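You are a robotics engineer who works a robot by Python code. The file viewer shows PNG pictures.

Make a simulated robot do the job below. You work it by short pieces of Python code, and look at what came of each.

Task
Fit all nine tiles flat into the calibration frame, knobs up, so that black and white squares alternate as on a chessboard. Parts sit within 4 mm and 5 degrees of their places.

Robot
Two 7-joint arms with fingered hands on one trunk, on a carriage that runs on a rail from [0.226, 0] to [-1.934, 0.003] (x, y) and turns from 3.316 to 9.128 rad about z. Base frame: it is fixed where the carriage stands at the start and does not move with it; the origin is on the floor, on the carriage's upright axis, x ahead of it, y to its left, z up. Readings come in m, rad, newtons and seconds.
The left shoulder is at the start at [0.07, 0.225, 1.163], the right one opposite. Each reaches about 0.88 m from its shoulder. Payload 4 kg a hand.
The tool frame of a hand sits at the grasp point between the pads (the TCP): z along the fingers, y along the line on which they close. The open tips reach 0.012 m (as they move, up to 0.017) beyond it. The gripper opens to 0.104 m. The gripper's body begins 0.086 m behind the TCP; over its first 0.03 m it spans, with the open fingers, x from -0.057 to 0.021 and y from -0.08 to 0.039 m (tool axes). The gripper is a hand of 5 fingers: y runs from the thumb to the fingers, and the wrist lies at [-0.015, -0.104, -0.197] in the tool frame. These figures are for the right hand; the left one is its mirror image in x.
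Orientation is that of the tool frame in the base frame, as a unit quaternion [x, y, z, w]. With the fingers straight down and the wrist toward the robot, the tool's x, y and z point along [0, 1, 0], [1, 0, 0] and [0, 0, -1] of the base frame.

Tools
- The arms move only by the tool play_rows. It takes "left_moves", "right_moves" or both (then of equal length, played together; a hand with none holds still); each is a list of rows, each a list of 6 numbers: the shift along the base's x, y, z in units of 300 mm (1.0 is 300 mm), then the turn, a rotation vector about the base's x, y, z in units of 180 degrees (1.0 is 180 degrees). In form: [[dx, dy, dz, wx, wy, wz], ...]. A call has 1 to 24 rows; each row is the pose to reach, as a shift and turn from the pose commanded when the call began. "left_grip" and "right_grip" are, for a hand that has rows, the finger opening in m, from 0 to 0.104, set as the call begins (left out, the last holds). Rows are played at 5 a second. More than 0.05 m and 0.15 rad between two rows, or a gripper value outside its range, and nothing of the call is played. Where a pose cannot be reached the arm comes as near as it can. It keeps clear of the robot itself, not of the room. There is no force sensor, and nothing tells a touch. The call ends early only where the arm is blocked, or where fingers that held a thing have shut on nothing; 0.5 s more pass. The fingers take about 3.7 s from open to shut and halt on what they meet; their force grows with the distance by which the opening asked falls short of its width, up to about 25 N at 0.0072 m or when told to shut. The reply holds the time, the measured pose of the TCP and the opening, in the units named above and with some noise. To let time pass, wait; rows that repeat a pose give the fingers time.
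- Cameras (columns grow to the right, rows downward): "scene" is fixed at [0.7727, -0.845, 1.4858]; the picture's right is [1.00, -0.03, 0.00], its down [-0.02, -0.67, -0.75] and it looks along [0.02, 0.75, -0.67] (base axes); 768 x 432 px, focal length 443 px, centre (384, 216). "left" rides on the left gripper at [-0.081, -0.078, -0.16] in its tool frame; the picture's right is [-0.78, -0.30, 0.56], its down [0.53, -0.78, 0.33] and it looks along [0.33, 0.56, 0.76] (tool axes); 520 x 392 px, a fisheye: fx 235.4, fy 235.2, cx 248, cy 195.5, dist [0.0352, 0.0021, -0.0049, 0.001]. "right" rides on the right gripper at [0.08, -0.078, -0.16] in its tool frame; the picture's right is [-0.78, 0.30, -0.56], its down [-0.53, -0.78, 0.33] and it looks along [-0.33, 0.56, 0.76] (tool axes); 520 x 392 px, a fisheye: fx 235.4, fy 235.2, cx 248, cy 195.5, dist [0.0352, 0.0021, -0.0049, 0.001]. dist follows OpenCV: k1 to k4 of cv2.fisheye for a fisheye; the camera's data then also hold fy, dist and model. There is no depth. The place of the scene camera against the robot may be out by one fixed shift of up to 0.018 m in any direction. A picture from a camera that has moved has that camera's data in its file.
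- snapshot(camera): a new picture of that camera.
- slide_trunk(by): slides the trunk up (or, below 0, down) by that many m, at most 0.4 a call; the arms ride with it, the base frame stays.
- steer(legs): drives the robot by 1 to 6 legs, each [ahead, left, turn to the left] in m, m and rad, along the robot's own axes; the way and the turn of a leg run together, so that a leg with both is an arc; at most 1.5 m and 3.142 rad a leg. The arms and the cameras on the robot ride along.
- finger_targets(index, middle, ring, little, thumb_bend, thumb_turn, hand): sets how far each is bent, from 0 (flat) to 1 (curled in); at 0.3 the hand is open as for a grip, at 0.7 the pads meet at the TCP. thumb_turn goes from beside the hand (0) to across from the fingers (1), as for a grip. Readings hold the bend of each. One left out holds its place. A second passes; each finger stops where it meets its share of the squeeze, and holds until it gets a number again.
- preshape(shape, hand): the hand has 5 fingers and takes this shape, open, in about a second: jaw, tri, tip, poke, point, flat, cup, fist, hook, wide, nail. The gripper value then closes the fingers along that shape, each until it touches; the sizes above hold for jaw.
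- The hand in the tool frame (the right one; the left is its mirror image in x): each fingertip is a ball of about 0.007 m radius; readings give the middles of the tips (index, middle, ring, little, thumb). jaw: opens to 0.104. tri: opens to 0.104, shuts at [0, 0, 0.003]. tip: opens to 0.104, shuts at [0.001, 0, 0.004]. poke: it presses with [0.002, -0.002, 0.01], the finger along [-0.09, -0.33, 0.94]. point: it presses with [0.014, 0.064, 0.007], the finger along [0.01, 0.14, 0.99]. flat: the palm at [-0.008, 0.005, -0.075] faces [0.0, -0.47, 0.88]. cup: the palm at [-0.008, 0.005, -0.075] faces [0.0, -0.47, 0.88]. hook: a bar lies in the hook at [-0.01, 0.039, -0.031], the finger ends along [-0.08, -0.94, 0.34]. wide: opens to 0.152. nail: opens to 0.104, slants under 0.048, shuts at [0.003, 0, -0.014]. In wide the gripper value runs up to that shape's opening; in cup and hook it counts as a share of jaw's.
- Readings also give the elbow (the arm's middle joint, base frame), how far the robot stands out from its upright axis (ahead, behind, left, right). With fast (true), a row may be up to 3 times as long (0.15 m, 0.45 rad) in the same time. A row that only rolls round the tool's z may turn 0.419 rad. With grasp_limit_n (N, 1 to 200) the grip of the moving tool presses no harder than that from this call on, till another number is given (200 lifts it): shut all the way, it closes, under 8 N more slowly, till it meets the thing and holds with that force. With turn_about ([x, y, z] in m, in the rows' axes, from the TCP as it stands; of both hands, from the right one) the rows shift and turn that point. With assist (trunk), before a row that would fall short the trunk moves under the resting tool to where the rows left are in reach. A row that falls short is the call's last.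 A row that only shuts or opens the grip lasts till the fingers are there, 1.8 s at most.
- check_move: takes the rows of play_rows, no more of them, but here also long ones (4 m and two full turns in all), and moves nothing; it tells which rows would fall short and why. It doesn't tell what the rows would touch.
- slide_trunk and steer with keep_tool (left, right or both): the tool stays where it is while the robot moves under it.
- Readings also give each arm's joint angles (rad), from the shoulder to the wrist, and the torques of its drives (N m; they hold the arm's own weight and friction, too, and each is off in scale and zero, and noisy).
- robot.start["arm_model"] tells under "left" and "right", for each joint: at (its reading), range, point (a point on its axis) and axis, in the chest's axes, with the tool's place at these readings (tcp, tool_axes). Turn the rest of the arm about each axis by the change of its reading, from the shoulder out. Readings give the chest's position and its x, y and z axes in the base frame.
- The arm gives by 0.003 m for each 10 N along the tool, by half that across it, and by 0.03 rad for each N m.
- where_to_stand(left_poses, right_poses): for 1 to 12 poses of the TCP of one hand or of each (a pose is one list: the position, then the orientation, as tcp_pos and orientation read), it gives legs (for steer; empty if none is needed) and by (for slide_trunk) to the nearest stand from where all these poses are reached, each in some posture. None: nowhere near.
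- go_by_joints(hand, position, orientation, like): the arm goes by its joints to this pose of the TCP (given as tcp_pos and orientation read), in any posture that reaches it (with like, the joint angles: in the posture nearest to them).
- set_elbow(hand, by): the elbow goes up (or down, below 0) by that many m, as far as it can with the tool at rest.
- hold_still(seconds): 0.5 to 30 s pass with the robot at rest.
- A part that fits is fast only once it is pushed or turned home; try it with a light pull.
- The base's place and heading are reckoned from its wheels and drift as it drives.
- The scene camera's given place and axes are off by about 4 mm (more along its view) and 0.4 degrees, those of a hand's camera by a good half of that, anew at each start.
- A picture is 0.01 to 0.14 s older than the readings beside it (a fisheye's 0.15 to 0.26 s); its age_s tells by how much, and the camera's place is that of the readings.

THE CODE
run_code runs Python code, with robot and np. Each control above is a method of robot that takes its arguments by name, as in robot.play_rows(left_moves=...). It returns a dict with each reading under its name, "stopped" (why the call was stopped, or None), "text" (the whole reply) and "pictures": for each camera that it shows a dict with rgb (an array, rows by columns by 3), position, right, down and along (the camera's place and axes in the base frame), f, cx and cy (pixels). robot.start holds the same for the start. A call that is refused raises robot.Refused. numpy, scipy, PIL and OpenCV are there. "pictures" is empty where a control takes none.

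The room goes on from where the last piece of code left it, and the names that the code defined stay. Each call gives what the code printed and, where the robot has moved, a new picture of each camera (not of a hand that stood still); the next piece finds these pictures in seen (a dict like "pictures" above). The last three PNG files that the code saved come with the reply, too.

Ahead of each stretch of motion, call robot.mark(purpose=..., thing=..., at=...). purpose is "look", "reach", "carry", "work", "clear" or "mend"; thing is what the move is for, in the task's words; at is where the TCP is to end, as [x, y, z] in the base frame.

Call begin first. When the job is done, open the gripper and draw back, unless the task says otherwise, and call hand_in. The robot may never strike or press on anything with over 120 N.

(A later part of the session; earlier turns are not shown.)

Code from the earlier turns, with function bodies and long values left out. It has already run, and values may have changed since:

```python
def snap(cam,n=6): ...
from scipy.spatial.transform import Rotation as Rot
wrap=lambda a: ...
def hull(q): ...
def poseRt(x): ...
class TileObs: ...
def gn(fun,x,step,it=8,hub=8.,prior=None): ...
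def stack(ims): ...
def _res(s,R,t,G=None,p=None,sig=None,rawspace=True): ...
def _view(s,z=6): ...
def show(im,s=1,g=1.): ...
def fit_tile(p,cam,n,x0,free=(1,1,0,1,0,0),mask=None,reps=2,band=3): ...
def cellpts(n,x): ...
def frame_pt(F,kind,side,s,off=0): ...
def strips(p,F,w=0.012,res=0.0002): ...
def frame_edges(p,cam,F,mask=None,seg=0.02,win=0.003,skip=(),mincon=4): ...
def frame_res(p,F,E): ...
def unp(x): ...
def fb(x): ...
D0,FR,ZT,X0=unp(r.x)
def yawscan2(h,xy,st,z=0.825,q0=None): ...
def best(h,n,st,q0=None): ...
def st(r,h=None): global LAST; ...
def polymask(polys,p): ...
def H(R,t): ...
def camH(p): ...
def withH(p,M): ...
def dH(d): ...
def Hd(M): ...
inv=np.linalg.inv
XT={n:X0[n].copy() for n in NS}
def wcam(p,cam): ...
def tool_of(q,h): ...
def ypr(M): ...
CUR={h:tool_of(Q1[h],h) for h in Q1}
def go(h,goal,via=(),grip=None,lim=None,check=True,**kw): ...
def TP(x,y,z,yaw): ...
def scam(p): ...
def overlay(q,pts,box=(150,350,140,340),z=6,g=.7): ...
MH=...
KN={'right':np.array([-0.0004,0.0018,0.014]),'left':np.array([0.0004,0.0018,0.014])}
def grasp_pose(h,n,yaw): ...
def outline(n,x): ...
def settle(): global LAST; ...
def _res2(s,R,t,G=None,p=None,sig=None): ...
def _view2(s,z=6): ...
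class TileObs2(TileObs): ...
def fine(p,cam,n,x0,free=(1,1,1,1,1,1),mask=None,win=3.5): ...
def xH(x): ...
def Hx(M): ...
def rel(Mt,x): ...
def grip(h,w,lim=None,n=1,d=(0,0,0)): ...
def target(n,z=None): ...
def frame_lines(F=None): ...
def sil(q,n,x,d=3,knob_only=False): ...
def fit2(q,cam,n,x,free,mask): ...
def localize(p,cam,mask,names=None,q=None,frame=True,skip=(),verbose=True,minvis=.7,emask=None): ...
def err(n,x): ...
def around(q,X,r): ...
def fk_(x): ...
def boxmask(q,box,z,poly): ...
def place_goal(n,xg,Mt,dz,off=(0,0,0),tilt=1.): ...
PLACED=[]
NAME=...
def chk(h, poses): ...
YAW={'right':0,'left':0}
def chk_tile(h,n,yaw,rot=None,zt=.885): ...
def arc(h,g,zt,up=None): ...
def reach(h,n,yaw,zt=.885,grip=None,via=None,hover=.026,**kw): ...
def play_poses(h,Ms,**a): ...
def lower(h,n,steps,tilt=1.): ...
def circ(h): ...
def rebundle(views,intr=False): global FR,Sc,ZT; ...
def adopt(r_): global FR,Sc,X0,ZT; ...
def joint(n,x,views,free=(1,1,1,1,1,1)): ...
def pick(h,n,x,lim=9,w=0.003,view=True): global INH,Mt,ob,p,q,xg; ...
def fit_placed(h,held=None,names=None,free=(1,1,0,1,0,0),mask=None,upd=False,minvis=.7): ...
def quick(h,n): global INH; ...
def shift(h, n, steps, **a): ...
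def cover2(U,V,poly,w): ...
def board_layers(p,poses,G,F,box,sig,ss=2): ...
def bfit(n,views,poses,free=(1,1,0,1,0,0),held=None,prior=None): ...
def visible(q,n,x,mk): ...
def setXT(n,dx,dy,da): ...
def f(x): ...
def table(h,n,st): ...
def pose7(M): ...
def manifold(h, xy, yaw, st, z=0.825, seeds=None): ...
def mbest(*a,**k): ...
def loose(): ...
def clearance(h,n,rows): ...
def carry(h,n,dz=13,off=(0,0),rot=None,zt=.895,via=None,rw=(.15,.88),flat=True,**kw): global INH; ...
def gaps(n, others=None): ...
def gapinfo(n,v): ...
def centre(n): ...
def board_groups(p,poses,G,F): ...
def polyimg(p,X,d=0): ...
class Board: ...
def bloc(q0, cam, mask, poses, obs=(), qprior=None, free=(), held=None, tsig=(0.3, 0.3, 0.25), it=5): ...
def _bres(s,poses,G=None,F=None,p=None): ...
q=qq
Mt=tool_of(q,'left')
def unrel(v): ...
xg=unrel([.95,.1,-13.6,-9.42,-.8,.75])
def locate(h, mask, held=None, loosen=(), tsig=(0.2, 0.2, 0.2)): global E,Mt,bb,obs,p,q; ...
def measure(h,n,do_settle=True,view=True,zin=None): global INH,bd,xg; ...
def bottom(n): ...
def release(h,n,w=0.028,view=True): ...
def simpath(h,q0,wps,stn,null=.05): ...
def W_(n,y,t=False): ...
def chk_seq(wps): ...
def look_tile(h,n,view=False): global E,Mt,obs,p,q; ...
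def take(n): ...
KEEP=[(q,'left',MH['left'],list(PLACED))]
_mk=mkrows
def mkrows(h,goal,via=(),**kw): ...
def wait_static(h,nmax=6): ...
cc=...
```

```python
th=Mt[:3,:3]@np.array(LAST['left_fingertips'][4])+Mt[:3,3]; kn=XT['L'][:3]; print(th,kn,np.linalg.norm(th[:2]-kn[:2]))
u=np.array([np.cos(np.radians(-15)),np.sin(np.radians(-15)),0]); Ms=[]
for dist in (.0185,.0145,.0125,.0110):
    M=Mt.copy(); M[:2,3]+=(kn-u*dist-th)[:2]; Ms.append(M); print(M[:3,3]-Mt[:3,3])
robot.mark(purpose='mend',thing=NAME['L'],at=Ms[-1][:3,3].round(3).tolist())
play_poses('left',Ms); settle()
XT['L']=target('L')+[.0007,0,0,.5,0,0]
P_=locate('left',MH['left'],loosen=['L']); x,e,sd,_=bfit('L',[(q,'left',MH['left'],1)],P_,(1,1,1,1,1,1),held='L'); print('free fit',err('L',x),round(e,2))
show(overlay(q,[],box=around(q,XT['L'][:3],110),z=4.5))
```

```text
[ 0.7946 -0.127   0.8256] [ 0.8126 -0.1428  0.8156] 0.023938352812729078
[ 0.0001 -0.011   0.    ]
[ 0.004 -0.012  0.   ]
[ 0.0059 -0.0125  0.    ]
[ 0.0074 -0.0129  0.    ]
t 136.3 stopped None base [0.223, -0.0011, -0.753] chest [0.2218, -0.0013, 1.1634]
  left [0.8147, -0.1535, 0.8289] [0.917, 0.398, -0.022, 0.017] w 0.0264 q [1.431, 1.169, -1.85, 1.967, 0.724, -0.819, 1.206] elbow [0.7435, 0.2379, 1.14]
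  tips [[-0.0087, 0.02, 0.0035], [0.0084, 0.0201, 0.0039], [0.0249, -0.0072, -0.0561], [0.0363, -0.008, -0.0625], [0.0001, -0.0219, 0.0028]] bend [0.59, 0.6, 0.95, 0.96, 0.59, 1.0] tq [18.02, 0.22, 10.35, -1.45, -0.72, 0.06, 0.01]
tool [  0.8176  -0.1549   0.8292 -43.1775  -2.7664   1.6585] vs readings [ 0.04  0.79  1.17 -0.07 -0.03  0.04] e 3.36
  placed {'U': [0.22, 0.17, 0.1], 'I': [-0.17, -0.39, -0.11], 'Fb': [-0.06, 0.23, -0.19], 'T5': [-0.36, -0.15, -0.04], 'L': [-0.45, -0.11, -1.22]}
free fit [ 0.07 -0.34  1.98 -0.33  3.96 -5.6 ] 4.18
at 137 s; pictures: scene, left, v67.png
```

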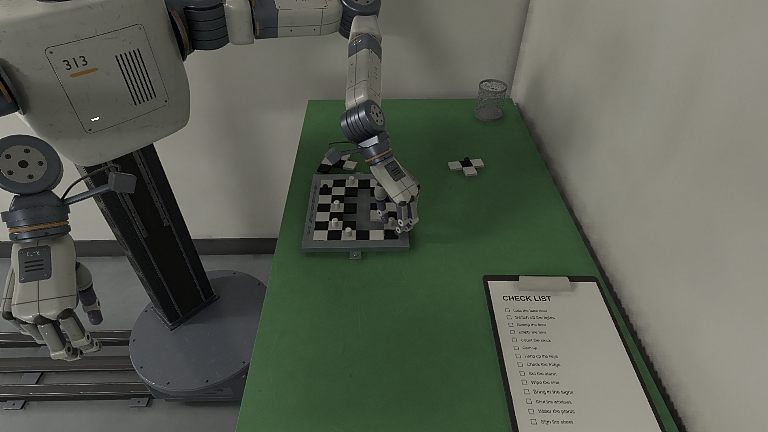

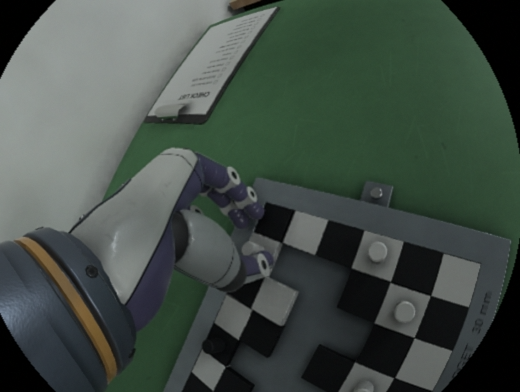

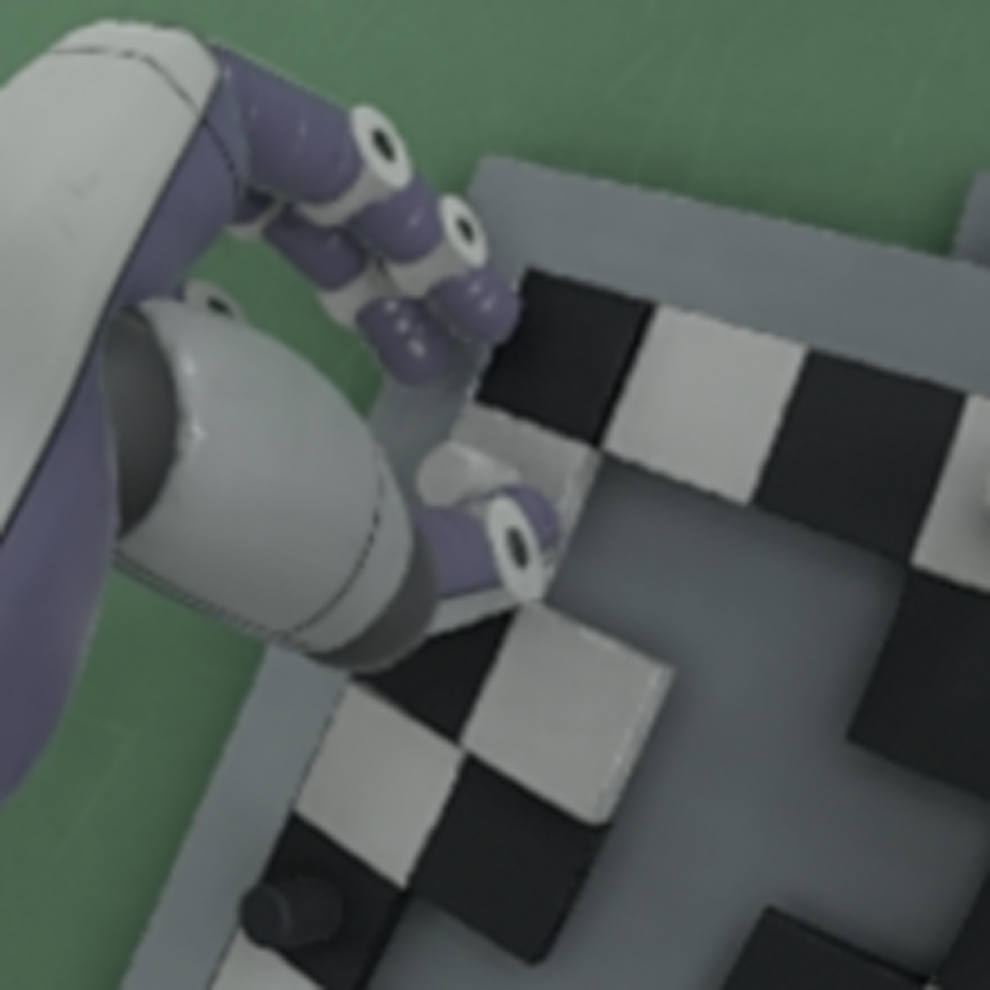

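```python
Ms=[]
for d_ in (.002,.006):
    M=Mt.copy(); M[:3,3]+=np.array([-.9,.43,0])*d_; Ms.append(M)
robot.mark(purpose='clear',thing=NAME['L'],at=Ms[-1][:3,3].round(3).tolist())
play_poses('left',Ms); settle()
P_=locate('left',MH['left'],loosen=['L']); x,e,sd,_=bfit('L',[(q,'left',MH['left'],1)],P_,(1,1,1,1,1,1),held='L'); print('free fit',err('L',x),round(e,2))
for m,x in P_.items(): XT[m]=x
for n in ('T4','Fa'): cc=centre(n); print(n,cc,gapinfo(n,cc))
show(overlay(q,[],box=around(q,XT['L'][:3],110),z=4.5))
```

```text
t 137.6 stopped None base [0.2231, -0.0011, -0.753] chest [0.222, -0.0014, 1.1634]
  left [0.8102, -0.1524, 0.8276] [0.917, 0.397, -0.022, 0.017] w 0.0252 q [1.428, 1.176, -1.848, 1.986, 0.712, -0.827, 1.218] elbow [0.7426, 0.2389, 1.138]
  tips [[-0.0087, 0.02, 0.0035], [0.0084, 0.0201, 0.0039], [0.0249, -0.0072, -0.0561], [0.0363, -0.008, -0.0625], [0.0003, -0.019, 0.003]] bend [0.59, 0.6, 0.95, 0.96, 0.6, 1.0] tq [17.14, 0.67, 10.03, -0.92, -0.47, 0.06, -0.02]
tool [  0.8128  -0.1532   0.8296 -43.2008  -2.8928   1.6312] vs readings [ 0.33  0.28  0.82 -0.04 -0.28  0.02] e 2.72
  placed {'U': [0.19, 0.16, 0.2], 'I': [-0.11, -0.36, -0.1], 'Fb': [-0.05, 0.34, -0.24], 'T5': [-0.39, -0.08, -0.04], 'L': [1.28, -0.36, 0.32]}
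free fit [ 1.11 -0.39  0.77 -0.2  -1.6  -0.57] 3.05
T4 [ 0.2   0.   -0.12] {'U+x': 0.74, 'Y-x': 0.73, 'S-x': 1.48, 'U+y': 1.03, 'Y+y': 0.77, 'Fb-y': 0.82, 'U-y': 0.8}
Fa [-0.04 -0.33 -0.35] {'L+x': 1.98, 'U+x': 1.01, 'T5-x': 1.09, 'Fb-x': 1.11, 'L+y': 0.81, 'Fb+y': 1.33, 'I-y': 0.89, 'T5-y': 0.87}
at 138 s; pictures: scene, left, v68.png
```

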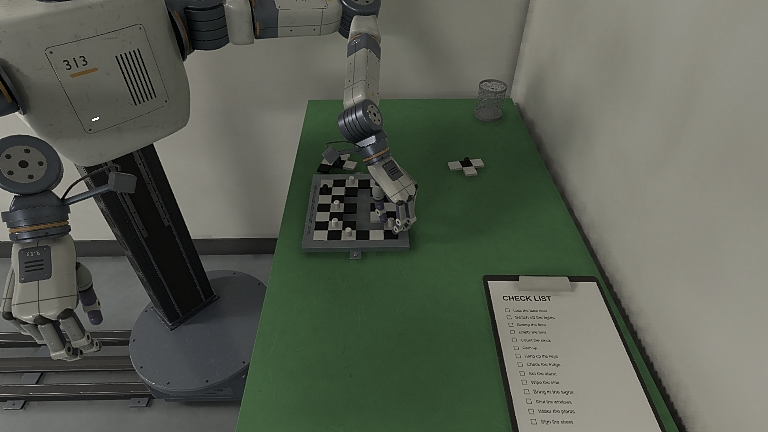

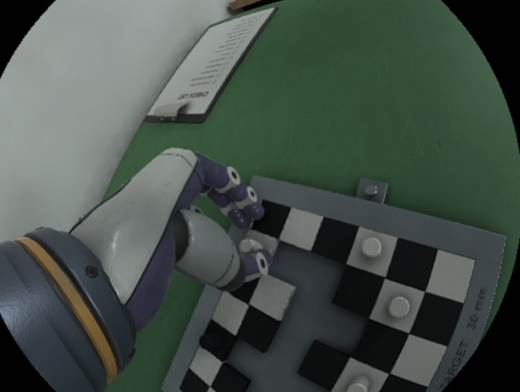

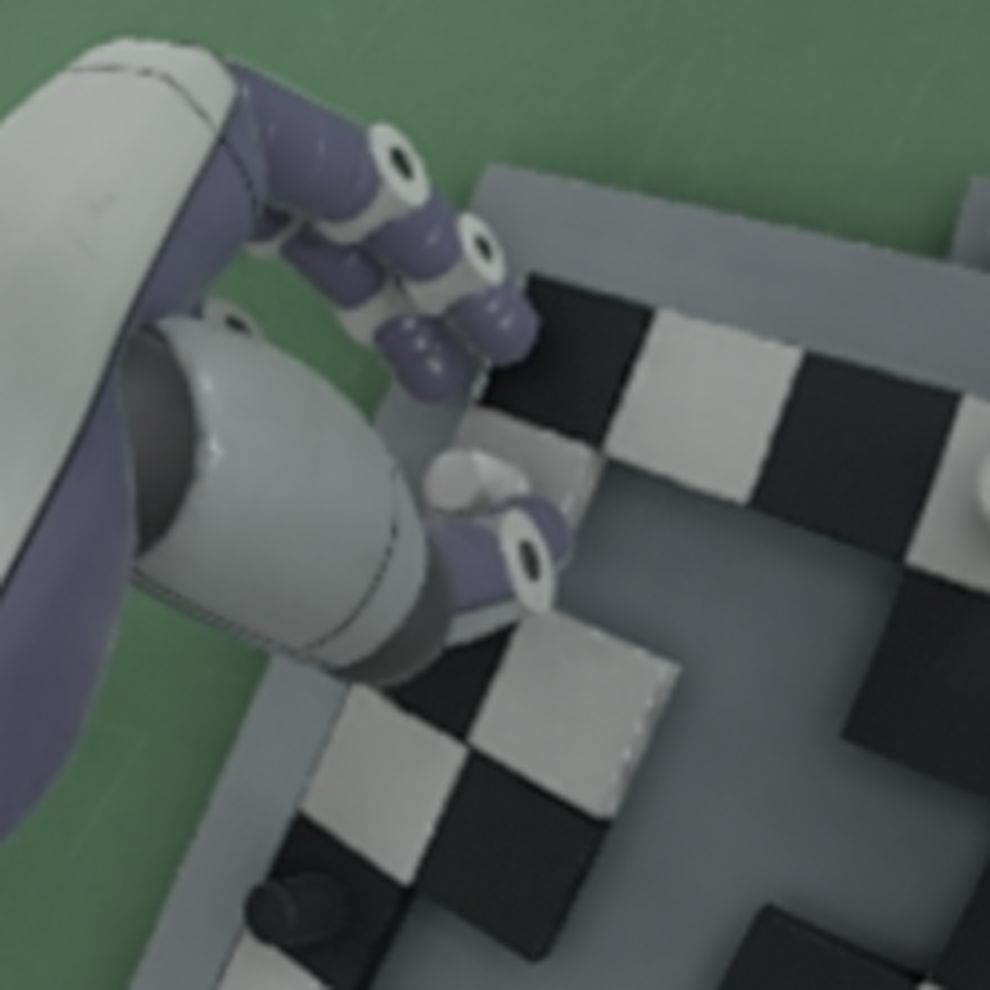

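```python
KEEP[-1]=(q,'left',MH['left'],list(PLACED))
x,e=reach('left','T4',30,rw=(.1,.95),grip=0.029)
pS=scam(snap('scene')); show(overlay(pS,[],box=(296,420,160,262),z=10))
```

```text
13 rows t 141.1 stopped None base [0.2231, -0.0011, -0.753] chest [0.2221, -0.0014, 1.1635]
  left [1.0166, 0.0932, 0.8468] [0.497, 0.868, 0.003, -0.001] w 0.0293 q [1.44, 1.326, -1.766, 1.503, 0.874, -1.255, 1.684] elbow [0.7255, 0.2857, 1.1459]
  tips [[-0.0089, 0.0211, 0.0037], [0.0078, 0.0215, 0.0033], [0.0249, -0.0072, -0.0561], [0.0363, -0.008, -0.0625], [-0.0001, -0.023, 0.0027]] bend [0.59, 0.59, 0.95, 0.96, 0.58, 1.0] tq [15.77, 0.16, 9.58, -1.83, -0.75, -0.25, 0.07]
left tiles [('T4', 3.6, 0.01)] shift mm [ 1.4 -1.3  0.6] rot mrad [-0.6 -0.8 -0.7]
   edges []
tool [ 1.0182  0.0905  0.8487 30.2907  0.2965  0.027 ]
T4 moved by [ 0. -0.  0. -0.] 3.63
at 142 s; pictures: scene, left, v69.png
```

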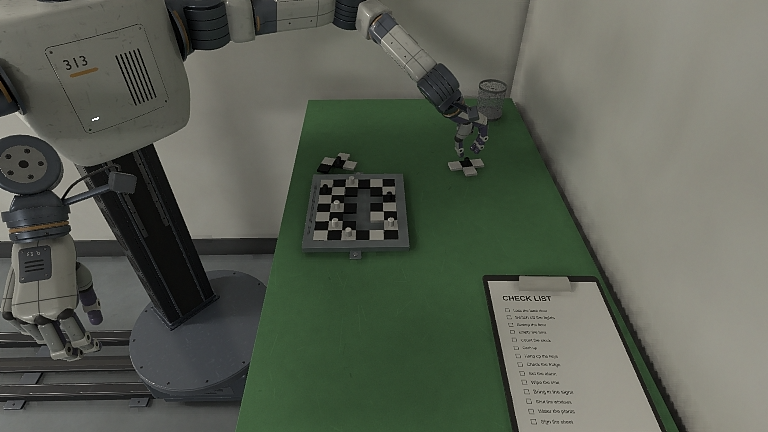

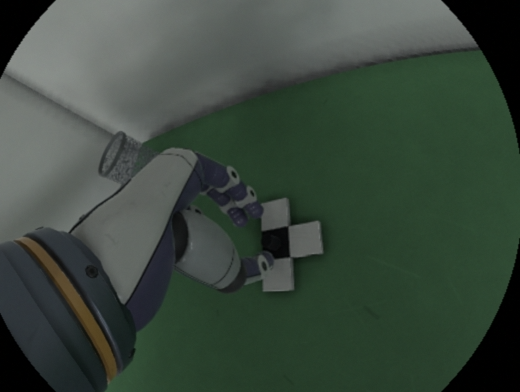

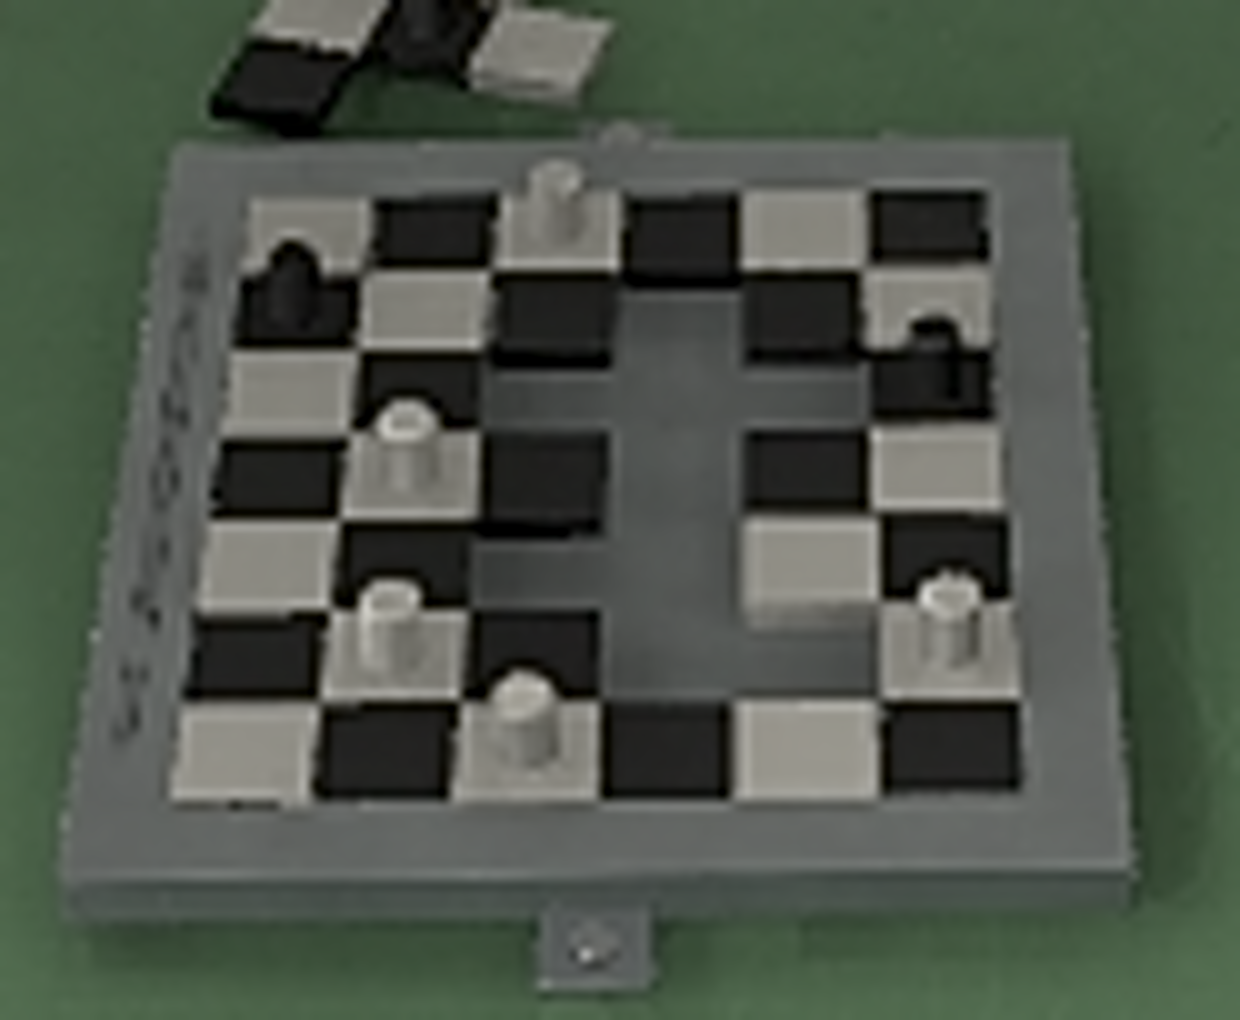

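```python
KN['left']=np.array([0.0002,0.0012,0.014])
pick('left','T4',x,lim=10,w=0.0)
```

```text
4 rows t 142.8 stopped None base [0.2231, -0.0011, -0.753] chest [0.222, -0.0015, 1.1635]
  left [1.0153, 0.0913, 0.8227] [0.502, 0.865, -0.001, 0.002] w 0.0293 q [1.389, 1.307, -1.775, 1.48, 0.859, -1.194, 1.721] elbow [0.7266, 0.2762, 1.1413]
  tips [[-0.0089, 0.0211, 0.0037], [0.0078, 0.0215, 0.0033], [0.0249, -0.0072, -0.0561], [0.0363, -0.008, -0.0625], [-0.0001, -0.023, 0.0027]] bend [0.59, 0.59, 0.95, 0.96, 0.58, 1.0] tq [15.93, 2.5, 9.3, -1.96, -0.77, -0.2, 0.05]
t 144.8 stopped None base [0.223, -0.0011, -0.753] chest [0.2219, -0.0014, 1.1635]
  left [1.0153, 0.0916, 0.8227] [0.502, 0.865, -0.001, 0.002] w 0.0052 q [1.389, 1.307, -1.775, 1.48, 0.859, -1.194, 1.721] elbow [0.7266, 0.2762, 1.1413]
  tips [[-0.0088, 0.0041, 0.0036], [0.0086, 0.008, 0.0042], [0.0251, -0.0064, -0.0611], [0.036, -0.0084, -0.067], [-0.0007, -0.013, 0.0027]] bend [0.7, 0.69, 0.99, 1.0, 0.65, 1.0] tq [16.49, 1.55, 9.38, -1.93, -0.66, -0.26, 0.04]
tips circle (array([ 1.58, -1.45]), np.float64(11.77))
tips circle (array([ 1.58, -1.45]), np.float64(11.77)) [[-0.0088, 0.0041, 0.0036], [0.0086, 0.008, 0.0042], [0.0252, -0.0071, -0.0641], [0.0357, -0.007, -0.0694], [-0.0007, -0.013, 0.0027]] 0.0048
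left tiles [] shift mm [0. 0. 0.] rot mrad [0. 0. 0.]
   edges []
tool [ 1.0193  0.0889  0.823  29.5506 -0.2443 -0.0157] planned knob [  0.31   1.93 -13.16 -19.76   0.22  -0.11]
gripped [ -0.11   1.99 -14.33 -13.47   1.93  -0.24] 3.83 [0.1457 0.384  0.2685]
at 145 s; pictures: scene, left, v70.png
```

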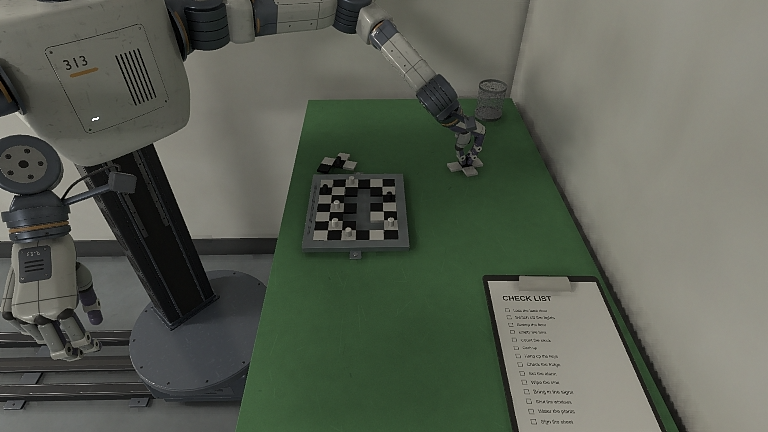

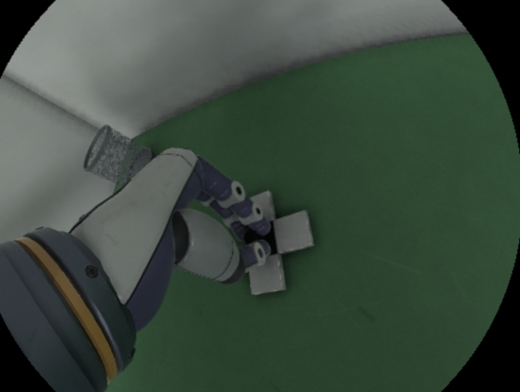

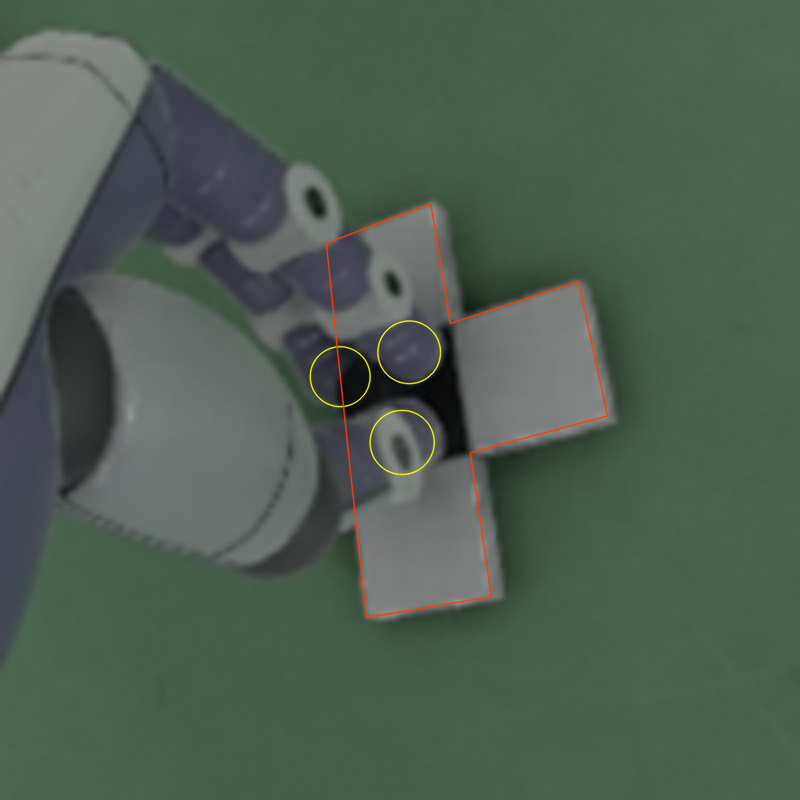

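```python
INH=inv(Mt)@xH(xg*[1,1,1,1,0,0]); t=target('T4',FR[2]+.0125); g=xH(t)@inv(INH); rot=wrap(t[3]-xg[3])-360; print(rot)
rows=_mk('left',g,arc('left',g,.895),turn=rot,rw=(.1,.88),wmax=.135); print(len(rows),clearance('left','T4',rows)); assert clearance('left','T4',rows)>.0065
A=CUR['left']; Ms=[H(Rot.from_rotvec(np.array(r_[3:])*np.pi).as_matrix()@A[:3,:3],A[:3,3]+np.array(r_[:3])*.3) for r_ in rows]
c=robot.check_move(left_moves=rows[1::2]+rows[-1:]); print(c['text'][:200]); assert c['text'].startswith('every')
robot.mark(purpose='carry',thing=NAME['T4'],at=(g[:3,3]-[0,0,.0125]).round(3).tolist())
k=len(Ms)-22
play_poses('left',Ms[:k]); play_poses('left',Ms[k:]); YAW['left']+=rot
measure('left','T4')
pS=scam(snap('scene')); show(overlay(pS,frame_lines()+[(outline('T4',xg),None)],box=around(pS,xg[:3],40),z=11))
```

```text
-196.3490661123103
29 0.00721817839471542
every row is in reach
left fingertips at the last pose, as now bent (base frame): [[0.742, -0.041, 0.838], [0.742, -0.059, 0.838], [0.761, -0.071, 0.906], [0.763, -0.082, 0.911], [0.76, -0.044, 0.84]]
t 147.2 stopped None base [0.2231, -0.0011, -0.753] chest [0.222, -0.0013, 1.1635]
  left [0.9627, 0.0638, 0.8841] [0.767, 0.642, 0.0, 0.003] w 0.0063 q [1.496, 1.559, -1.742, 1.796, 0.934, -0.935, 1.08] elbow [0.6756, 0.3474, 1.158]
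  tips [[-0.008, 0.0046, 0.004], [0.0086, 0.008, 0.0042], [0.0248, -0.0039, -0.0661], [0.0368, -0.0057, -0.0709], [-0.0003, -0.0128, 0.0016]] bend [0.7, 0.69, 1.0, 1.0, 0.65, 1.0] tq [11.79, 0.48, 10.96, -1.81, -0.44, 0.15, 0.05]
t 152.2 stopped None base [0.2231, -0.0011, -0.753] chest [0.2215, -0.0005, 1.1631]
  left [0.7479, -0.0489, 0.8419] [0.786, -0.618, -0.002, 0.001] w 0.0039 q [1.477, 1.192, -1.819, 1.682, 2.161, -1.354, -1.829] elbow [0.7428, 0.2442, 1.144]
  tips [[-0.008, 0.0046, 0.004], [0.0086, 0.008, 0.0042], [0.0248, -0.0039, -0.0661], [0.0368, -0.0057, -0.0709], [-0.0006, -0.0122, 0.0025]] bend [0.7, 0.69, 1.0, 1.0, 0.66, 1.0] tq [17.87, -0.87, 9.96, -1.48, 0.73, -0.35, 0.01]
tool [   0.7505   -0.0507    0.8435 -166.3659    0.1352    0.113 ] vs readings [ 0.23 -0.04  0.32 -0.03  0.25 -0.04] e 2.55
  placed {'U': [0.19, 0.09, 0.09], 'I': [-0.33, -0.49, -0.19], 'S': [-0.69, 0.11, 0.23], 'Fb': [-0.03, -0.02, -0.11], 'Y': [0.82, 0.17, -0.17], 'L': [0.84, -0.71, 0.25]}
  tips (array([ 1.82, -1.11]), np.float64(11.35)) [ -8.    4.6   4.    8.6   8.    4.2  -0.6 -12.2   2.5]
  fit [ -0.37   2.23 -14.56 -16.68   1.02   2.06] 2.57 ERR [-1.75  0.5  13.3  -2.78 -0.37 -2.13] depth fixed [-1.59  0.06 13.53 -0.94 -4.43 -1.58]
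  fit [ -0.38   2.22 -14.56 -16.68   1.     2.07] 2.58 ERR [-1.74  0.5  13.3  -2.79 -0.35 -2.14] depth fixed [-1.65  0.62 13.53 -2.76 -0.32 -2.16]
  gaps {'U+x': 0.34, 'Y-x': -0.15, 'S-x': -0.91, 'U+y': 1.28, 'Y+y': -1.54, 'Fb-y': 2.03, 'U-y': -0.84}
at 153 s; pictures: scene, left, v71.png, v72.png
```

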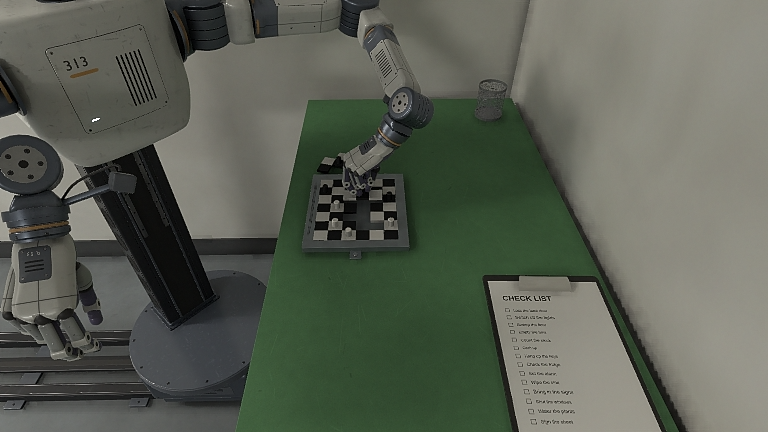

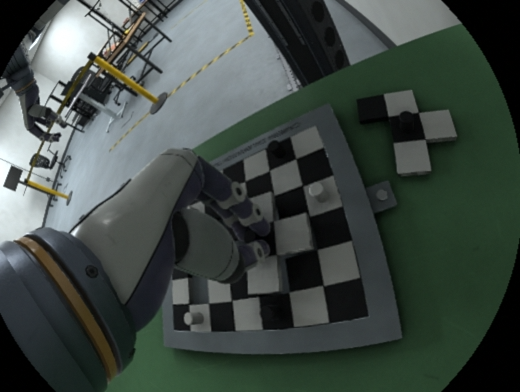

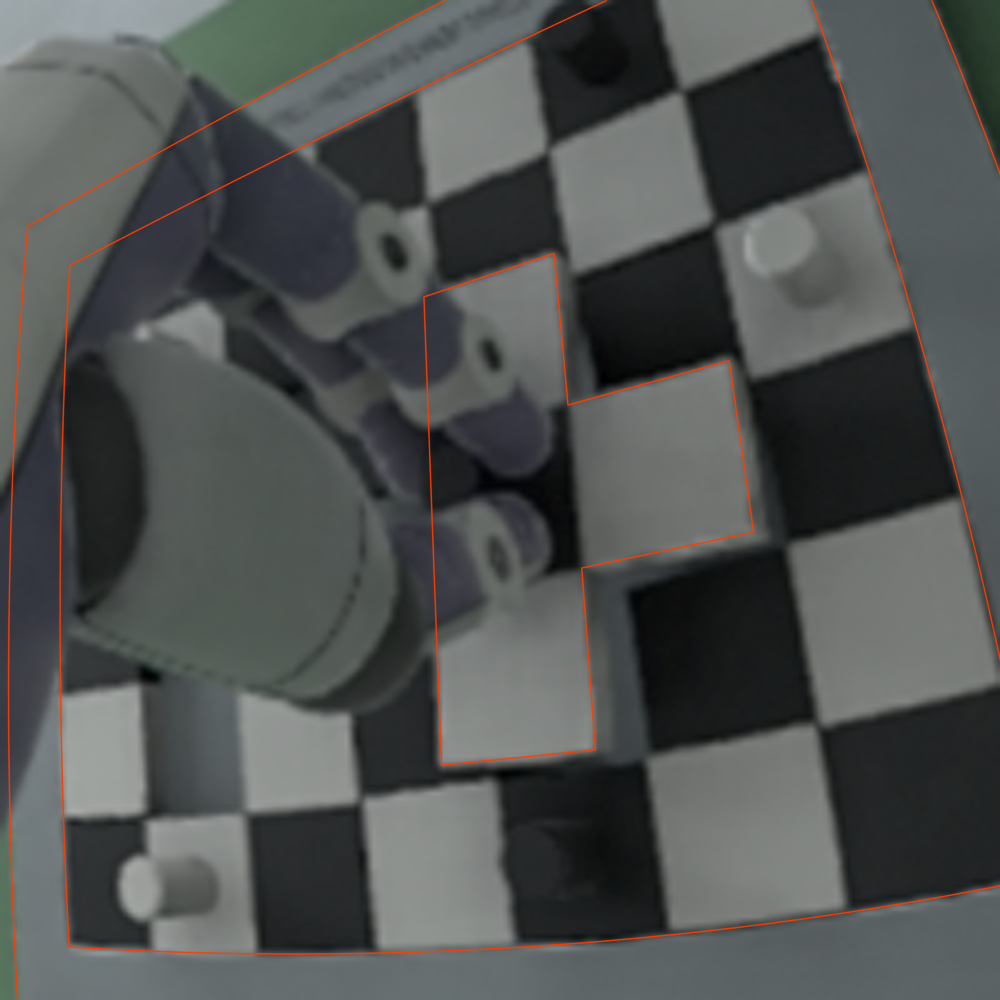

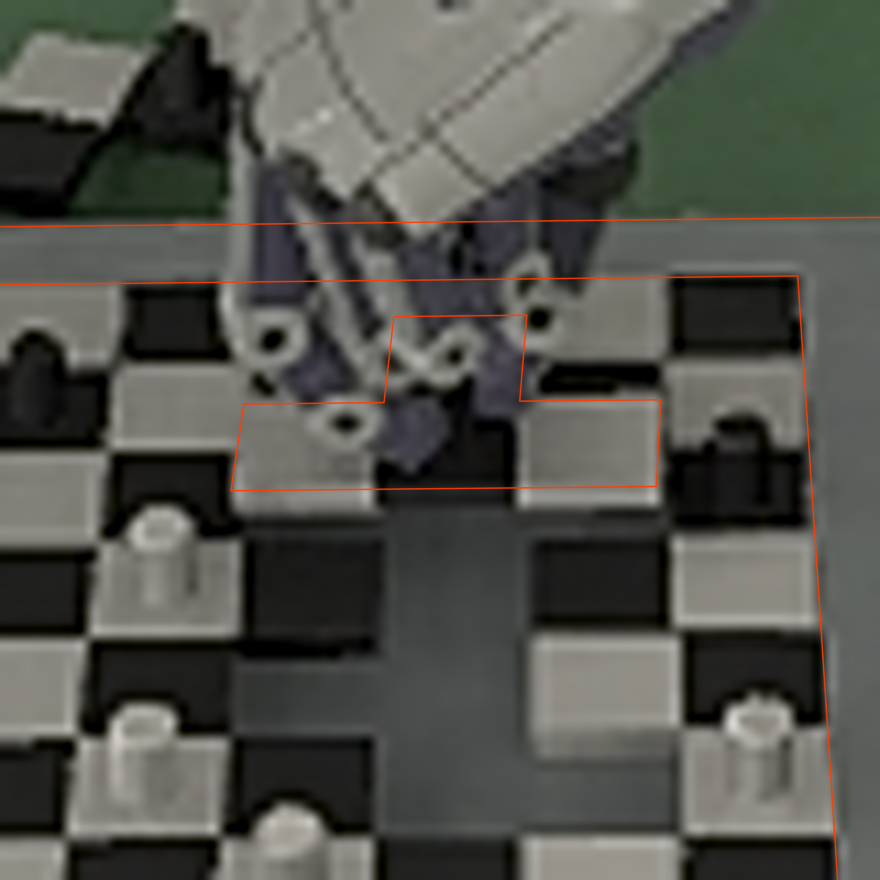

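```python
take('T4'); take('T4'); cc=centre('T4'); print(cc,gapinfo('T4',cc))
play_poses('left',[place_goal('T4',xg,Mt,dz,cc+[0,0,o],t) for dz,o,t in ((11,-1.2,.5),(9,0,1))])
measure('left','T4',view=False)
```

```text
[ 0.33  0.05 -0.1 ] {'U+x': 0.7, 'Y-x': 0.68, 'S-x': 1.76, 'U+y': 1.0, 'Y+y': 0.94, 'Fb-y': 1.1, 'U-y': 0.89}
t 153.5 stopped None base [0.223, -0.0011, -0.753] chest [0.2214, -0.0004, 1.1631]
  left [0.7496, -0.049, 0.8367] [0.8, -0.6, -0.017, 0.008] w 0.0039 q [1.457, 1.183, -1.817, 1.644, 2.196, -1.351, -1.822] elbow [0.7396, 0.244, 1.1404]
  tips [[-0.008, 0.0046, 0.004], [0.0086, 0.008, 0.0042], [0.0248, -0.0039, -0.0661], [0.0368, -0.0057, -0.0709], [-0.0006, -0.0122, 0.0025]] bend [0.7, 0.69, 1.0, 1.0, 0.66, 1.0] tq [18.6, -0.32, 9.78, -1.04, 0.68, -0.46, 0.09]
tool [   0.7529   -0.0509    0.8391 -163.7424    0.6249    2.0187] vs readings [ 1.5  -0.11  0.77  0.06  0.25  0.04] e 2.36
  placed {'U': [0.19, 0.04, 0.17], 'I': [-0.48, -0.59, -0.24], 'S': [-0.72, 0.02, 0.08], 'Fb': [-0.09, -0.18, -0.05], 'Y': [0.87, 0.21, -0.24], 'L': [0.81, -0.79, 0.22]}
  tips (array([ 1.81, -1.06]), np.float64(11.32)) [ -8.    4.6   4.    8.6   8.    4.2  -1.1 -12.    2.7]
  fit [ -0.48   2.11 -14.39 -16.77   0.69   2.2 ] 2.61 ERR [ 0.37  0.57  9.1  -0.26  0.57 -0.28] depth fixed [ 0.28  0.47  8.93 -0.26  0.46 -0.25]
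  fit [ -0.48   2.1  -14.39 -16.77   0.69   2.2 ] 2.61 ERR [ 0.37  0.57  9.1  -0.26  0.58 -0.28] depth fixed [ 0.28  0.48  8.93 -0.26  0.48 -0.26]
  gaps {'U+x': 0.49, 'Y-x': 0.86, 'S-x': 1.8, 'U+y': 0.45, 'Y+y': 0.34, 'Fb-y': 1.76, 'U-y': 1.35}
at 154 s; pictures: scene, left
```

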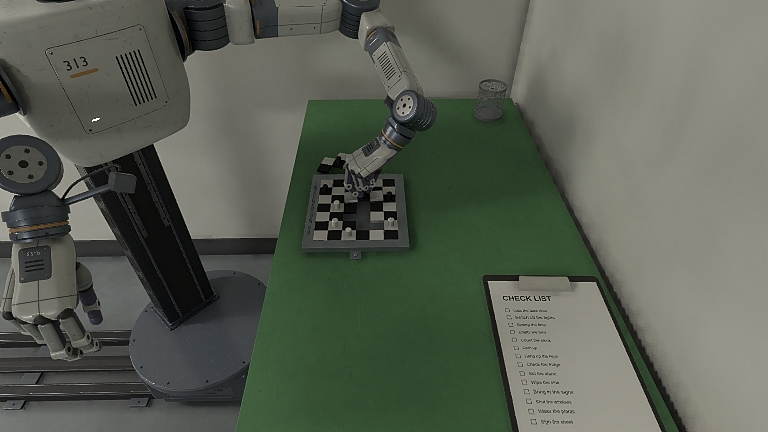

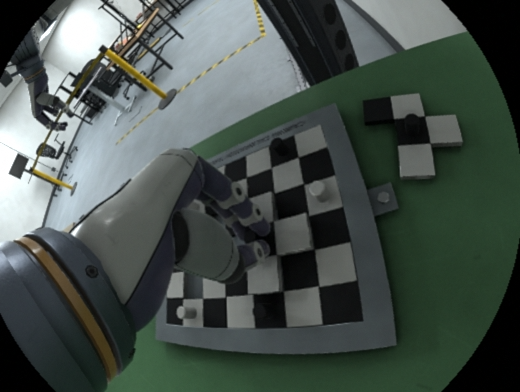

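```python
shift('left','T4',[(7,.33,.2),(4.2,.33,.2)])
measure('left','T4')
```

```text
t 154.7 stopped None base [0.2231, -0.0011, -0.753] chest [0.2212, 0.0007, 1.1631]
  left [0.7502, -0.0488, 0.8366] [0.8, -0.6, -0.016, 0.008] w 0.0048 q [1.452, 1.18, -1.815, 1.641, 2.194, -1.347, -1.826] elbow [0.7456, 0.2403, 1.1394]
  tips [[-0.0091, 0.0042, 0.0037], [0.009, 0.0072, 0.0022], [0.0248, -0.0039, -0.0661], [0.0368, -0.0057, -0.0709], [-0.0011, -0.012, 0.0027]] bend [0.7, 0.7, 1.0, 1.0, 0.66, 1.0] tq [14.93, 0.34, 7.97, -1.43, 0.29, -0.18, -0.09]
tool [   0.7528   -0.052     0.8369 -163.7425    0.504     1.9004] vs readings [ 0.06 -0.57  0.43 -0.02  0.19 -0.09] e 2.69
  placed {'U': [0.18, 0.09, 0.11], 'S': [-0.71, 0.03, 0.1], 'Fb': [-0.07, -0.12, -0.05], 'Y': [0.82, 0.14, -0.17], 'L': [0.79, -0.85, 0.21]}
  tips (array([ 1.04, -0.87]), np.float64(11.34)) [ -9.1   4.2   3.7   9.    7.2   2.2  -1.1 -12.    2.7]
  fit [  0.17   1.09 -10.7  -13.33   2.83   3.21] 5.66 ERR [-0.51  0.19 10.6   3.21 -1.32 -1.97] depth fixed [-1.15 -1.11  6.88  1.47 -1.54 -0.36]
  fit [ -0.22   1.66 -13.62 -10.03   0.72   1.4 ] 2.36 ERR [-0.07 -0.23  7.66  6.5   0.2   0.36] depth fixed [-0.34 -0.63  6.88  6.   -0.68  1.02]
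  gaps {'U+x': -0.37, 'Y-x': -4.94, 'S-x': -0.24, 'U+y': -3.82, 'Y+y': -0.53, 'Fb-y': -4.34, 'U-y': 2.47}
at 155 s; pictures: scene, v73.png
```

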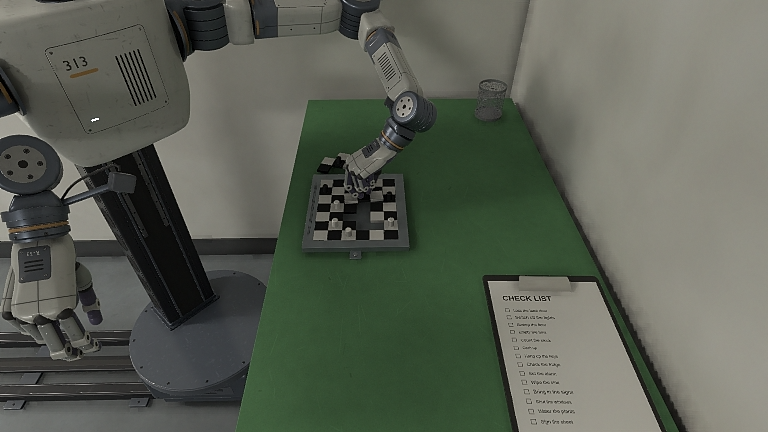

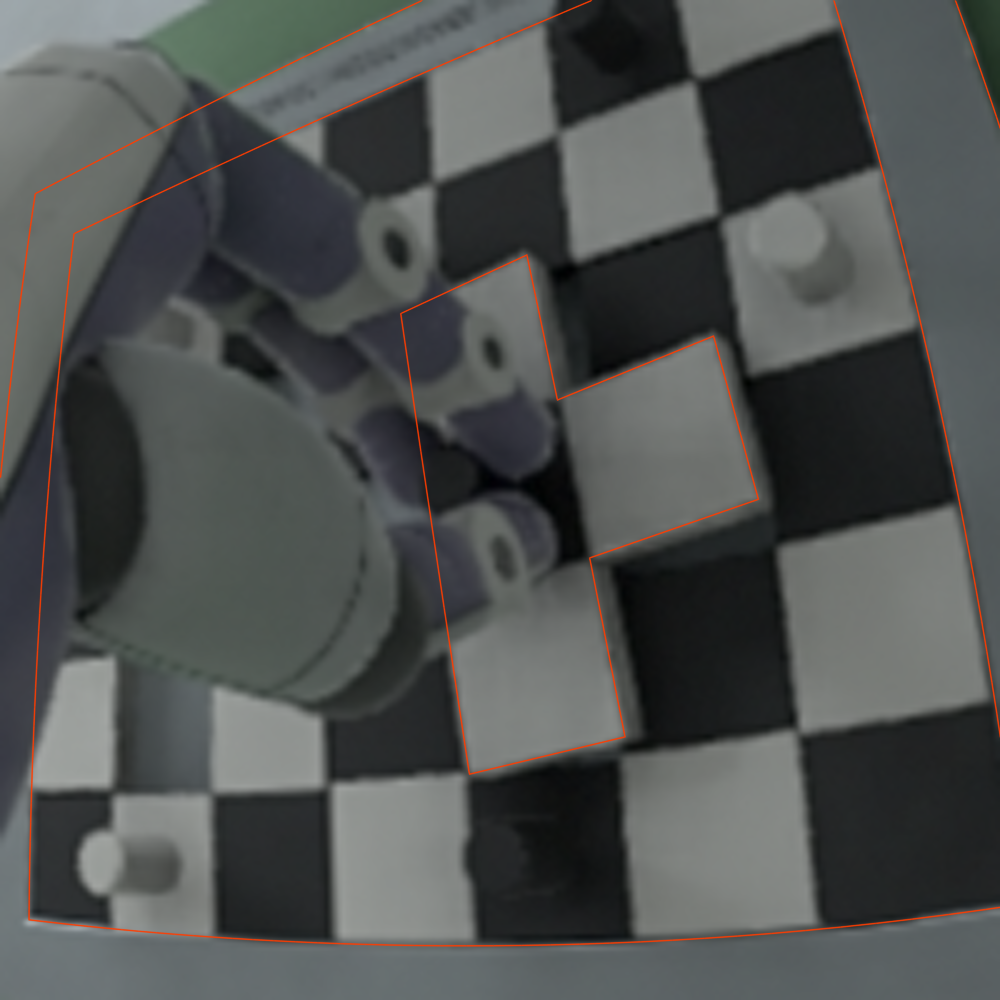

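```python
robot.mark(purpose='mend',thing=NAME['T4'],at=(Mt[:3,3]+[0,0,.001]).round(3).tolist())
d=err('T4',xg)
play_poses('left',[place_goal('T4',xg,Mt,d[2]+dz,o,0) for dz,o in ((3.4,d[[0,1,3]]),(3.9,(.2,0,3.2)),(3.7,(cc[0],.1,cc[2])))])
def measure_still(h,n,view=False):
    for i in range(5):
        last=np.array(LAST[h+'_fingertips'])[[0,1,4]]; settle()
        if np.allclose(last,np.array(LAST[h+'_fingertips'])[[0,1,4]],atol=1e-6): break
    measure(h,n,do_settle=False,view=view)
measure_still('left','T4')
```

```text
t 156.2 stopped None base [0.2231, -0.0011, -0.753] chest [0.2218, 0.0002, 1.1634]
  left [0.7512, -0.049, 0.8373] [0.764, -0.645, -0.016, 0.006] w 0.0048 q [1.45, 1.15, -1.805, 1.62, 2.176, -1.415, -1.899] elbow [0.7473, 0.2327, 1.1393]
  tips [[-0.0091, 0.0042, 0.0037], [0.0089, 0.008, 0.0041], [0.0248, -0.0039, -0.0661], [0.0368, -0.0057, -0.0709], [-0.0011, -0.0107, 0.0024]] bend [0.71, 0.7, 1.0, 1.0, 0.66, 1.0] tq [17.85, 0.8, 9.4, -1.37, 0.64, -0.39, 0.04]
tool [   0.7537   -0.0507    0.8384 -170.1092    0.6884    1.8983] vs readings [ 0.79 -0.2   0.65  0.04  0.16 -0.07] e 2.55
  placed {'U': [0.16, 0.06, 0.14], 'I': [-0.42, -0.51, -0.25], 'S': [-0.76, 0.04, 0.27], 'Fb': [-0.04, -0.14, -0.06], 'Y': [0.75, 0.17, -0.12], 'L': [0.82, -0.84, 0.25]}
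  tips (array([ 0.76, -0.74]), np.float64(11.21)) [ -9.3   4.2   3.2   7.9   7.9   3.5  -0.2 -11.9   2.1]
  fit [ -0.23   2.37 -13.   -12.05   6.6    3.05] 5.7 ERR [ 0.81  0.4   9.73 -1.81 -5.29 -2.25] depth fixed [ 0.24  0.12  9.12 -0.17 -5.04 -3.21]
  fit [ -0.77   1.62 -13.46 -15.85   0.49   3.27] 2.72 ERR [ 1.19  1.24  9.27 -5.72  0.77 -1.41] depth fixed [ 1.13  1.11  9.12 -5.63  0.52 -1.29]
  gaps {'U+x': -4.75, 'Y-x': 3.24, 'S-x': 1.32, 'U+y': 1.19, 'Y+y': -4.64, 'Fb-y': 3.88, 'U-y': -2.24}
at 157 s; pictures: scene, left
```

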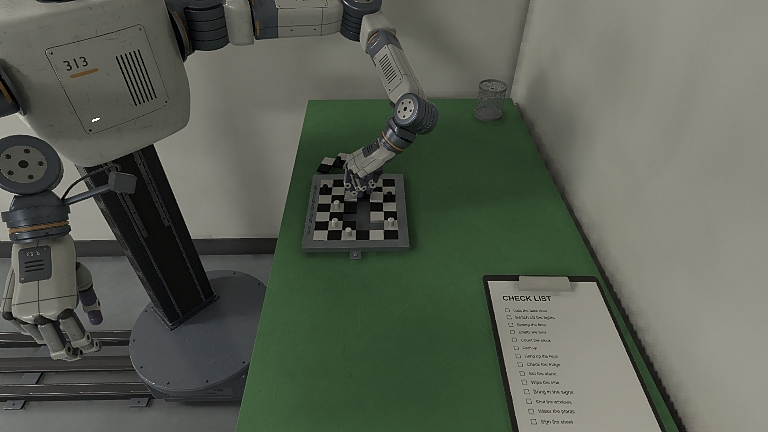

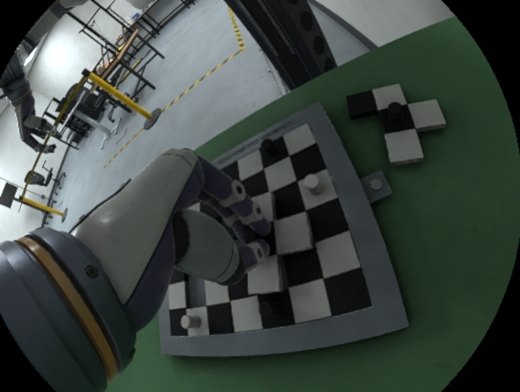

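```python
robot.mark(purpose='carry',thing=NAME['T4'],at=(Mt[:3,3]-[0,0,.009]).round(3).tolist())
play_poses('left',[place_goal('T4',xg,Mt,dz,o,0) for dz,o in ((8.9,(.7,.6,-2.8)),(8.5,(cc[0],.15,cc[2])))])
measure_still('left','T4')
```

```text
t 157.9 stopped None base [0.2231, -0.0011, -0.753] chest [0.2217, 0.0007, 1.1634]
  left [0.7505, -0.0498, 0.8364] [0.794, -0.607, -0.016, 0.009] w 0.0059 q [1.44, 1.175, -1.798, 1.637, 2.187, -1.363, -1.834] elbow [0.7453, 0.2396, 1.1351]
  tips [[-0.0093, 0.0042, 0.0032], [0.0079, 0.0079, 0.0035], [0.0248, -0.0039, -0.0661], [0.0368, -0.0057, -0.0709], [-0.0002, -0.0119, 0.0021]] bend [0.71, 0.7, 1.0, 1.0, 0.65, 1.0] tq [17.41, 0.63, 10.08, -1.12, 0.78, -0.32, 0.05]
tool [   0.7528   -0.0522    0.8372 -164.8446    0.5308    1.9258] vs readings [ 0.84 -0.09 -0.19 -0.05  0.14  0.04] e 2.47
  placed {'U': [0.13, 0.03, 0.14], 'I': [-0.45, -0.62, -0.25], 'S': [-0.77, -0.01, 0.27], 'Fb': [-0.08, -0.16, -0.08], 'Y': [0.79, 0.22, -0.21], 'L': [0.83, -0.98, 0.27]}
  tips (array([ 0.76, -0.74]), np.float64(11.21)) [ -9.3   4.2   3.2   7.9   7.9   3.5  -0.2 -11.9   2.1]
  fit [ -0.67   1.67 -13.68 -16.04   0.37   3.26] 2.52 ERR [ 0.32 -0.32  7.9  -0.64  1.02 -1.32] depth fixed [ 0.42 -0.2   8.12 -0.62  1.09 -1.37]
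  fit [ -0.67   1.67 -13.68 -16.04   0.37   3.26] 2.52 ERR [ 0.32 -0.32  7.9  -0.64  1.02 -1.32] depth fixed [ 0.42 -0.2   8.12 -0.62  1.09 -1.37]
  gaps {'U+x': 0.12, 'Y-x': 1.03, 'S-x': 1.77, 'U+y': 1.39, 'Y+y': 0.88, 'Fb-y': 1.02, 'U-y': 0.22}
at 158 s; pictures: scene, left
```

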